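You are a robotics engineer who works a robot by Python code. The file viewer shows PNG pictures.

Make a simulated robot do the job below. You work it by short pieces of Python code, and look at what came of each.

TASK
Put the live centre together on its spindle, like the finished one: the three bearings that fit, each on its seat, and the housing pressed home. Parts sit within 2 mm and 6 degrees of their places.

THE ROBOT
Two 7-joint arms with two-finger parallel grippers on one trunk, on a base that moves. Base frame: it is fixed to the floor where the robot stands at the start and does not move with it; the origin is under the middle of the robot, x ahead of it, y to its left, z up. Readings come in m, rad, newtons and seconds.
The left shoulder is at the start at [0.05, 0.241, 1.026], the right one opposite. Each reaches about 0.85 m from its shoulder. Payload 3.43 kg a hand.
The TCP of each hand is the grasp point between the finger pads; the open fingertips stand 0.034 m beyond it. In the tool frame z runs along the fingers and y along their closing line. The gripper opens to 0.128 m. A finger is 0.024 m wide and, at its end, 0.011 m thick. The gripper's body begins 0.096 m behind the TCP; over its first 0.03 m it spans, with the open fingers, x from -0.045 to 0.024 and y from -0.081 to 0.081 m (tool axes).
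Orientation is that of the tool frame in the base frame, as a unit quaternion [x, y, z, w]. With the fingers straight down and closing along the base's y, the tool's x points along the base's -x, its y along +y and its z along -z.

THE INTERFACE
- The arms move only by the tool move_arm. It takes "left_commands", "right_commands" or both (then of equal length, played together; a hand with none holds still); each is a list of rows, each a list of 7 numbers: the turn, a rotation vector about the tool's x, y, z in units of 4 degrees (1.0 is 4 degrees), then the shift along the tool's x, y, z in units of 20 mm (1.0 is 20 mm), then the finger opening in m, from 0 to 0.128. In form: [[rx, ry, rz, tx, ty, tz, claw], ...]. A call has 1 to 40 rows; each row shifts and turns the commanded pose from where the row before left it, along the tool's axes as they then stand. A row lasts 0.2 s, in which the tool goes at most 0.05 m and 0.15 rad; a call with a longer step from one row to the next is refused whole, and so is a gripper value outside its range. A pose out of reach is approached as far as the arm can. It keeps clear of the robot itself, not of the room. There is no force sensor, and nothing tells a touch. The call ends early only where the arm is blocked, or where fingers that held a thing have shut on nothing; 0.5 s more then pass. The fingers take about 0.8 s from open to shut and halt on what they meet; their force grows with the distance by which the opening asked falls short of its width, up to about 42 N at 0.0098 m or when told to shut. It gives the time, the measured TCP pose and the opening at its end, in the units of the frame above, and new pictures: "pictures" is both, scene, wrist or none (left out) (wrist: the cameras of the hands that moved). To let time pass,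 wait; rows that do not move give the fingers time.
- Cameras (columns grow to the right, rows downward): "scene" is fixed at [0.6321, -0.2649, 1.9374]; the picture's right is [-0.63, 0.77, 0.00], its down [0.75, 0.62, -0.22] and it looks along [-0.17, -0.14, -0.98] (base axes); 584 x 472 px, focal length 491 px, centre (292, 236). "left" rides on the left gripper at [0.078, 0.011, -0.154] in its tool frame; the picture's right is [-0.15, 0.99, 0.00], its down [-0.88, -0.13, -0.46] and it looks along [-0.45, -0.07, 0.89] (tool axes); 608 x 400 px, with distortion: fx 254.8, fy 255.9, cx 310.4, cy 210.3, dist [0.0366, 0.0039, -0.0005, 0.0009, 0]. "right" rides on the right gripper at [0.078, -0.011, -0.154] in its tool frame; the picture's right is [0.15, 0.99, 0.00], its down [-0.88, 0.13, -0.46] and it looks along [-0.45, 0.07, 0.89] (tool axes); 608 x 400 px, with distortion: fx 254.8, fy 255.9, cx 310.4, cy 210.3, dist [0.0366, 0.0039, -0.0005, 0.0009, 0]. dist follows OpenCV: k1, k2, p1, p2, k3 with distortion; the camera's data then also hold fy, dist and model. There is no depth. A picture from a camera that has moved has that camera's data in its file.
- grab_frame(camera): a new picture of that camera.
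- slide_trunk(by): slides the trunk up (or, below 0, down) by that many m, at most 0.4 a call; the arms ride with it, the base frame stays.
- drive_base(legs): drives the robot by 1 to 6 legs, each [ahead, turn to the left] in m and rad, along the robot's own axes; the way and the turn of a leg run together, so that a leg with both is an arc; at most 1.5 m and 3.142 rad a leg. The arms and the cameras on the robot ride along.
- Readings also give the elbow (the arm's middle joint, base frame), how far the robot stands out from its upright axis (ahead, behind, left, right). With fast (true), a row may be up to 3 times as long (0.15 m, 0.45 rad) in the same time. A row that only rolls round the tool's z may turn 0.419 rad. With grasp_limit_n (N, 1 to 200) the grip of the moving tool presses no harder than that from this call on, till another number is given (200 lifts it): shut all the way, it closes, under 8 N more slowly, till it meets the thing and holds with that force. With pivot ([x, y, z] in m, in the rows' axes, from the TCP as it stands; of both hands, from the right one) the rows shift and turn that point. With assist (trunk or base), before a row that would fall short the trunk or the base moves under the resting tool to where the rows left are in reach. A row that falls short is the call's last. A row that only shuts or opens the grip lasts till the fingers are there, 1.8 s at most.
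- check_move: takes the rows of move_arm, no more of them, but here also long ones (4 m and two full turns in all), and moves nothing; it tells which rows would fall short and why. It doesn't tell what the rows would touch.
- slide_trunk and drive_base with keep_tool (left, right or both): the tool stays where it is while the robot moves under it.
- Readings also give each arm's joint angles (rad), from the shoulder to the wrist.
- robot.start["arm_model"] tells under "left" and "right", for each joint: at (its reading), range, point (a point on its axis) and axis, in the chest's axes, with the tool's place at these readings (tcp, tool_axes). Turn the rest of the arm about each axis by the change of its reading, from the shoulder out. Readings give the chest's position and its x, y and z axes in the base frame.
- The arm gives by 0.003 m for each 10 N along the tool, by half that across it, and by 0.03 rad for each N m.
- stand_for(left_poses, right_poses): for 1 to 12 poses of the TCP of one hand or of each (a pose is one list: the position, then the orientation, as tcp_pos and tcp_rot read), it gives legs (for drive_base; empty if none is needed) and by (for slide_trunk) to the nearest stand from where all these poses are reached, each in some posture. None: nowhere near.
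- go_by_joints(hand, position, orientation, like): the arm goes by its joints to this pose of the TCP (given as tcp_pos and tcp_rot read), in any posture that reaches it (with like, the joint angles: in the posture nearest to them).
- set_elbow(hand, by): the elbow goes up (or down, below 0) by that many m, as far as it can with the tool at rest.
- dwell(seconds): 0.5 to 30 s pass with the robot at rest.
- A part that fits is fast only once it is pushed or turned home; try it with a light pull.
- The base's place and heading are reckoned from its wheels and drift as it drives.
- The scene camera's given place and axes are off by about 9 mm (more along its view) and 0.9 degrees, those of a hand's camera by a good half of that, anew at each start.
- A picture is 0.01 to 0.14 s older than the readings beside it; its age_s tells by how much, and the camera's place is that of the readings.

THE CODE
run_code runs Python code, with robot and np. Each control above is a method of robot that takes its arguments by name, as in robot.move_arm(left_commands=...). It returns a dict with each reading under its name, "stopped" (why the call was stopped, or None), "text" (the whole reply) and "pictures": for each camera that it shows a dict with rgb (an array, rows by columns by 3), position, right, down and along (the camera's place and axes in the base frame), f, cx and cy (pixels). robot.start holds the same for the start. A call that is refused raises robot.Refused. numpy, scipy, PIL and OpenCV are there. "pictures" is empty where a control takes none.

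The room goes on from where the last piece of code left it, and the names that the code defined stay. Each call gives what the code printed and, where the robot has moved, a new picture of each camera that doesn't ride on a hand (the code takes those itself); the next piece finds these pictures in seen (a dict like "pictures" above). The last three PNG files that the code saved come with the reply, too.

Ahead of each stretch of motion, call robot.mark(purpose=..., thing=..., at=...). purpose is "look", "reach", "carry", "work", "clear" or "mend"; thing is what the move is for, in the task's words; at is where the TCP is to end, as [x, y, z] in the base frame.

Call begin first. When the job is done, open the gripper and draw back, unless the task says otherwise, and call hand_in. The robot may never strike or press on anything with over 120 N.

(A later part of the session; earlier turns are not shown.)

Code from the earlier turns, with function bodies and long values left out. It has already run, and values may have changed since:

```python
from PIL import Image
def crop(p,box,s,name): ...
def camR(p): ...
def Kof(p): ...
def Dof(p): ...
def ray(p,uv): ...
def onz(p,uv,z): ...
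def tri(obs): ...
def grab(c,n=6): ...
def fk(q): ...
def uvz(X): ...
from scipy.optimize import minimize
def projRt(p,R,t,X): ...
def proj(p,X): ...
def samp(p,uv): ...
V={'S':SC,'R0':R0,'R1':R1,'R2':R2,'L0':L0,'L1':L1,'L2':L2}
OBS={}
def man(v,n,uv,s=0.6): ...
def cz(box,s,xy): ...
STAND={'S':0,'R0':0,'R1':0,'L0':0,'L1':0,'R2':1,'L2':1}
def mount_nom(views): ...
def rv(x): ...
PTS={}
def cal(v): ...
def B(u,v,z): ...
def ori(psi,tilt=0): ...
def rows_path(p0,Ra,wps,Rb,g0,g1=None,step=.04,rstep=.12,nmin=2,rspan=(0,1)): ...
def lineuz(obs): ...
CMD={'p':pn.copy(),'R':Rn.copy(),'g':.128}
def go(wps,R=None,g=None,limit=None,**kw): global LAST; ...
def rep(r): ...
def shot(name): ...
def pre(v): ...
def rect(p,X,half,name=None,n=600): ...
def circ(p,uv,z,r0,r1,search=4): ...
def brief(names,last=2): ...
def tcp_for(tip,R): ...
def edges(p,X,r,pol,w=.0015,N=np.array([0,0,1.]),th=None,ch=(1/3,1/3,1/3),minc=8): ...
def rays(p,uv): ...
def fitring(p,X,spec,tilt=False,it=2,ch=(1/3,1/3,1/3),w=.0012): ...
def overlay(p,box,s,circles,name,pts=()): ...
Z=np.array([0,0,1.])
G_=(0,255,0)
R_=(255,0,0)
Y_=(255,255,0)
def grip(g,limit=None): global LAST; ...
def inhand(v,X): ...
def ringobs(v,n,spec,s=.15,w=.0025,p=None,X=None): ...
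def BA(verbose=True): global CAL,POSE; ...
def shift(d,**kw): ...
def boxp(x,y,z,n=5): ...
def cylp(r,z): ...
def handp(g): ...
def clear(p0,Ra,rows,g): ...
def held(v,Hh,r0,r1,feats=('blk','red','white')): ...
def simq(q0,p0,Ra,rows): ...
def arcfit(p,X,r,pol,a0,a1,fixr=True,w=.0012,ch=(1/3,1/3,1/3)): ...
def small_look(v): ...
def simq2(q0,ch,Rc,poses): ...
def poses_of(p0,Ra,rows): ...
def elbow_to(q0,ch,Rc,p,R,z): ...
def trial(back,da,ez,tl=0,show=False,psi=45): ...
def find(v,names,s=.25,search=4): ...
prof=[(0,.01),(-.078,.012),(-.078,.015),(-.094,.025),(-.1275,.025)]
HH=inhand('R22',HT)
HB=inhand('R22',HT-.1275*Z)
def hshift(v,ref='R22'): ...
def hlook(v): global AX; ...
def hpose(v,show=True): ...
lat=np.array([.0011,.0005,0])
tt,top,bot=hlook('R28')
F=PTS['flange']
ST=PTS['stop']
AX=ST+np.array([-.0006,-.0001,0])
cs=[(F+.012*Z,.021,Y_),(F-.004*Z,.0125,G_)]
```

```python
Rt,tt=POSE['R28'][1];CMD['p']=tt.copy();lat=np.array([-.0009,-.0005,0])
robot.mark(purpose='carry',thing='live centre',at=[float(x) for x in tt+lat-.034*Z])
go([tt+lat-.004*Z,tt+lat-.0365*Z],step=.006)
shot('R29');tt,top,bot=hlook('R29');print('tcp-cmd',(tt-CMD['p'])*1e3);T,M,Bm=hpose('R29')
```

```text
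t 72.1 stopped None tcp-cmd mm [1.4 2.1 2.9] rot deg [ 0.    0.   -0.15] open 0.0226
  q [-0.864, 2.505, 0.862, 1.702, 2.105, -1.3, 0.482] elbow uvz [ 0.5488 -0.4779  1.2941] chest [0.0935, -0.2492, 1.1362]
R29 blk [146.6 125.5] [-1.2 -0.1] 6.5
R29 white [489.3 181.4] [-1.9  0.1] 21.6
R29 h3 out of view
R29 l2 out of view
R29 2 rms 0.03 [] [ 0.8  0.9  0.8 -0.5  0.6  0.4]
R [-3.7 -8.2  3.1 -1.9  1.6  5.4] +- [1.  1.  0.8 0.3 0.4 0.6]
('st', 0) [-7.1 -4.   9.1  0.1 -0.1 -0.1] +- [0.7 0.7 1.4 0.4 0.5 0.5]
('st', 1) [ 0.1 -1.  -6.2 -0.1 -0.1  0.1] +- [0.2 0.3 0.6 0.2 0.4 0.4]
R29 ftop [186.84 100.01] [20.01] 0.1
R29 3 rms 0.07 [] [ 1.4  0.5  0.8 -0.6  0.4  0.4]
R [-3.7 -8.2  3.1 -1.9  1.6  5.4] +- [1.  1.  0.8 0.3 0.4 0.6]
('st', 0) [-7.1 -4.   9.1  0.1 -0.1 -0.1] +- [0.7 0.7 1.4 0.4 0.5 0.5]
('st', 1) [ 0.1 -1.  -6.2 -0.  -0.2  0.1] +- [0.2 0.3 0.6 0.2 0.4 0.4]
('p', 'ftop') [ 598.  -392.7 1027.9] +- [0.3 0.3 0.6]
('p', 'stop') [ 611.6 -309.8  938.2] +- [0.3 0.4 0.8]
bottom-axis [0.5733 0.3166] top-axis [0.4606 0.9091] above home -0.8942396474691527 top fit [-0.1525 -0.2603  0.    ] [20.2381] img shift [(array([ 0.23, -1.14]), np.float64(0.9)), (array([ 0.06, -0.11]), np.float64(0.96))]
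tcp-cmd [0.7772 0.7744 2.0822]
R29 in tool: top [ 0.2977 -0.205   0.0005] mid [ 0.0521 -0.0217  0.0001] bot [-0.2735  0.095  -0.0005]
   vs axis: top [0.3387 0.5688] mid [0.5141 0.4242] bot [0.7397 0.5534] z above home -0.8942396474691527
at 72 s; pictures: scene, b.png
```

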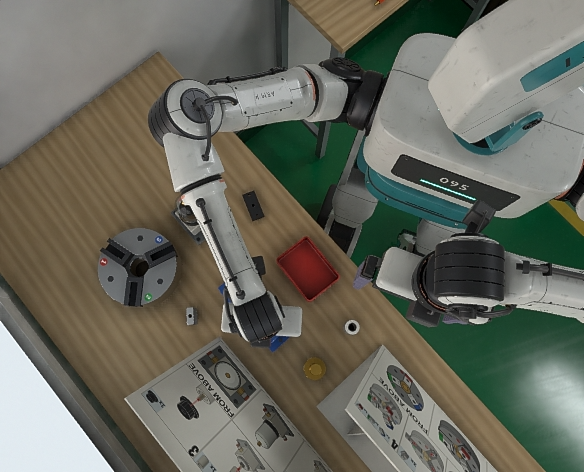

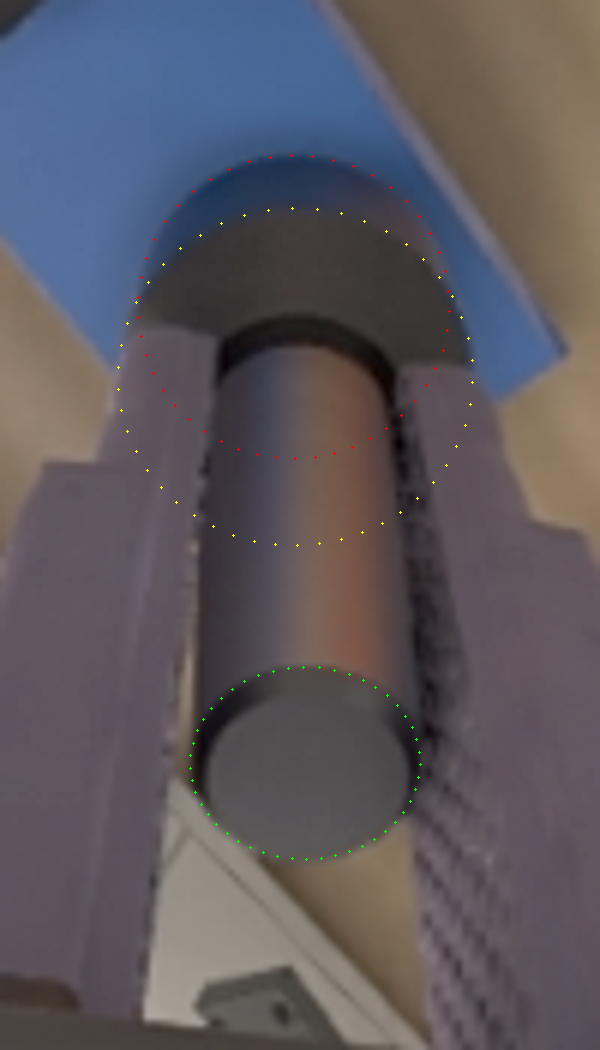

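```python
Rt,tt=POSE['R29'][1];CMD['p']=tt-.002*Z;fin=B(.62,-.29,1.14)
robot.mark(purpose='clear',thing='live centre',at=[float(x) for x in fin])
grip(.06)
go([tt+.06*Z,tt+.105*Z,fin],g=.06,step=.035)
shot('R30');crop(V['R30'],(0,0,608,400),2,'a.png')
find('R30',['blk','blue','h3'],.15);find('R30',['l2'],.3);brief([],1);ringobs('R30','ftop',[(.00995,0)],.3,w=.0008)
V['L30']=grab('left',10);STAND['L30']=2;OBS['L30']={};find('L30',['white'],.3,3);crop(V['L30'],(100,120,320,290),5,'c.png')
brief(['ftop'],2)
FT=PTS['ftop'];NT=np.r_[PTS['stop'][:2],FT[2]];p=cal('R30')
Sx=grab('scene');ps=cal('S');ps['rgb']=Sx['rgb'];ps.pop('spl',None)
a=fitring(p,NT,[(.00995,0)],w=.001);print('new top',(a[0]-NT)*1e3,a[1],'sample',(fitring(p,FT,[(.00995,0)],w=.001)[0]-FT)*1e3)
c=proj(p,(NT+FT)/2-.05*Z)[0].astype(int)
overlay(p,(c[0]-80,c[1]-80,c[0]+80,c[1]+85),6,[(X+z*Z,r,k) for X in (NT,FT) for (z,r),k in zip(prof,[G_,R_,G_,Y_,R_])],'b.png')
```

```text
t 72.9 stopped None tcp-cmd mm [-2.8  1.3  1.5] rot deg [ 0.    0.   -0.29] open 0.0603
  q [-0.864, 2.505, 0.86, 1.707, 2.103, -1.295, 0.487] elbow uvz [ 0.5497 -0.4777  1.2935] chest [0.0934, -0.2491, 1.1355]
t 75.0 stopped None tcp-cmd mm [-1.5  0.1  1. ] rot deg [-0.07 -0.14 -0.15] open 0.0603
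  q [-0.559, 2.286, 1.005, 1.726, 2.21, -1.735, 0.435] elbow uvz [ 0.5038 -0.5615  1.3136] chest [0.0934, -0.2491, 1.1354]
R30 blk [229.1 165.9] [0.5 0.8] 5.0
R30 blue [286.3  68.4] [0.6 1.4] 9.4
R30 h3 [176.4 121.3] [0.8 1.1] 3.6
R30 l2 [164.2 143.4] [0.7 0.9] 9.6
R30 4 rms 0.07 [] [-1.3  0.9 -0.2 -0.3 -0.7  0.8]
R [-3.3 -8.1  3.  -1.9  1.7  5.4] +- [1.  1.  0.7 0.3 0.4 0.6]
('st', 0) [-7.  -4.   9.2  0.1 -0.1 -0.1] +- [0.7 0.7 1.4 0.4 0.5 0.5]
('st', 1) [ 0.1 -1.  -6.2 -0.  -0.1  0.1] +- [0.2 0.3 0.6 0.2 0.4 0.4]
R30 ftop [287.51 178.84] [19.75] 0.15
L30 white [303.2 152.6] [ 0.1 -0.2] 10.4
R30 5 rms 0.09 [] [-1.2  0.9 -0.  -0.3 -0.8  0.8]
L30 1 rms 0.04 [] [-0.  -0.2 -0.   0.1 -0.   0. ]
R [-3.2 -8.2  3.  -1.9  1.7  5.4] +- [1.  1.  0.7 0.3 0.4 0.6]
('st', 0) [-7.  -4.   9.3  0.1 -0.1 -0.1] +- [0.7 0.7 1.4 0.4 0.5 0.5]
('st', 1) [ 0.1 -0.9 -6.2 -0.  -0.2  0.1] +- [0.2 0.3 0.6 0.2 0.4 0.4]
('p', 'ftop') [ 598.  -392.6 1028. ] +- [0.3 0.3 0.6]
new top [ 0.0728 -0.1504  0.    ] [19.6457] sample [0.0573 0.2285 0.    ]
at 75 s; pictures: scene, a.png, c.png, b.png
```

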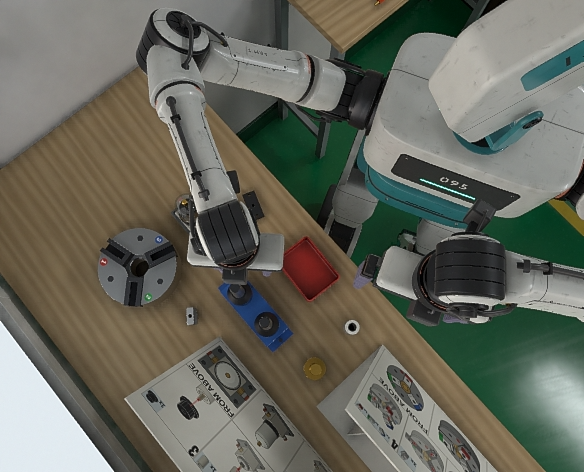

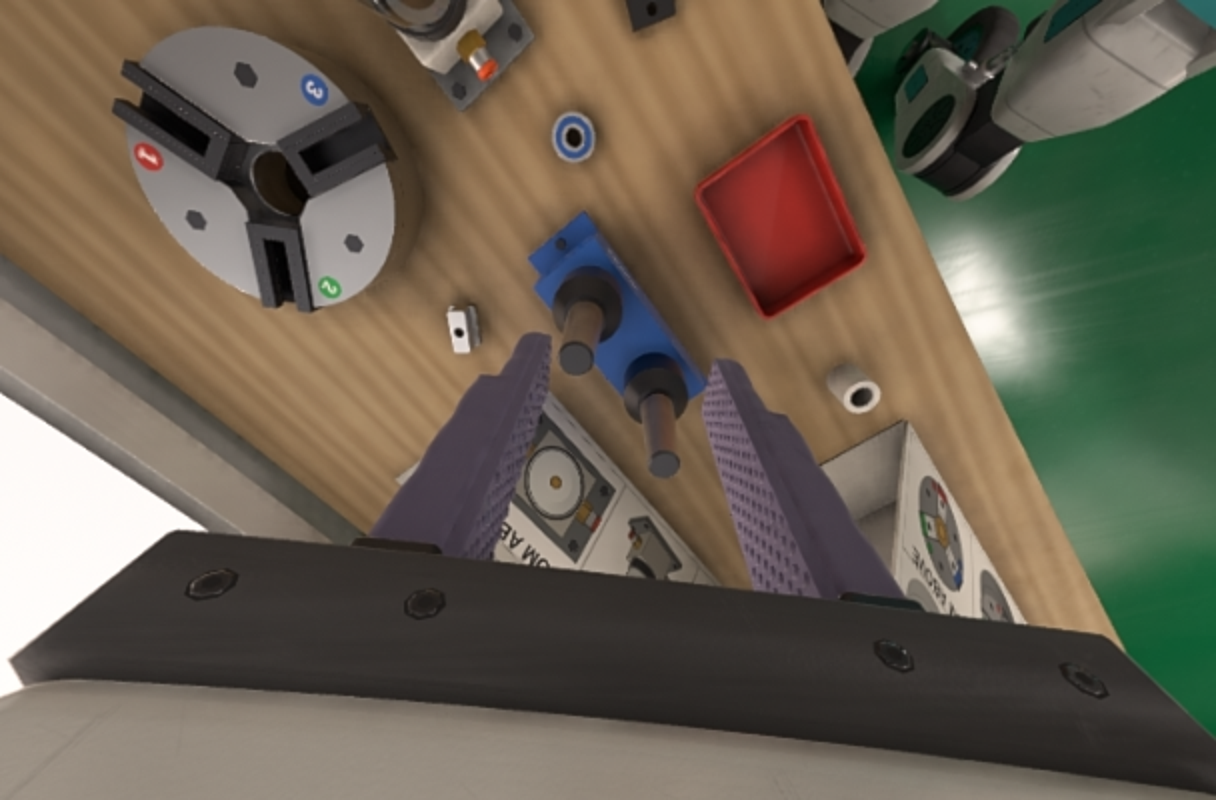

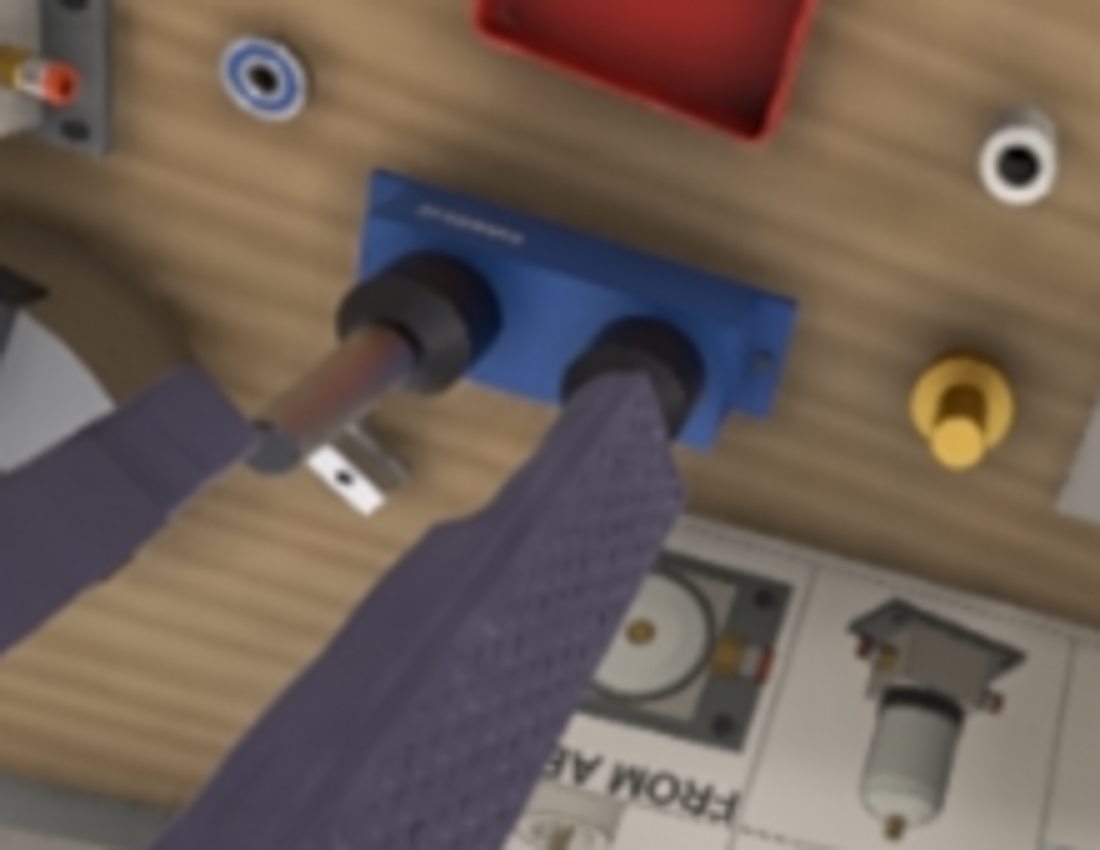

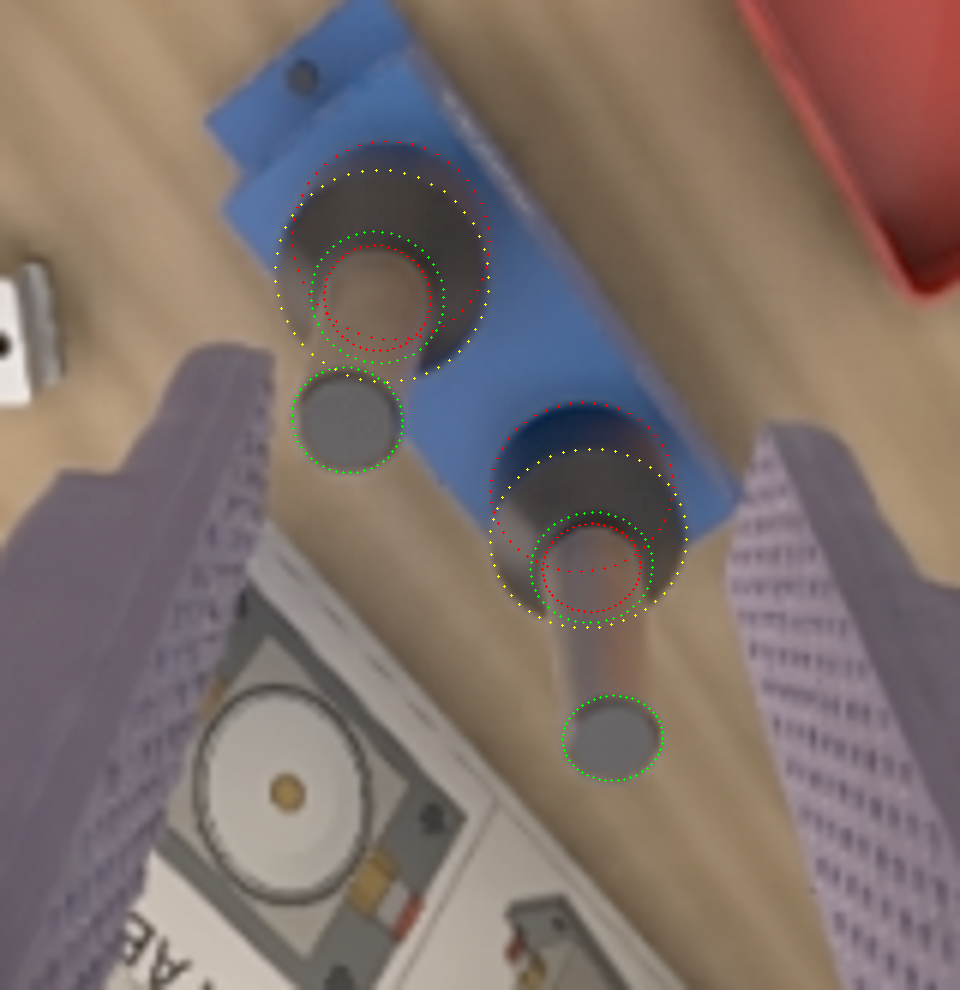

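Request:
hand_in()

```text
Handed in.
```

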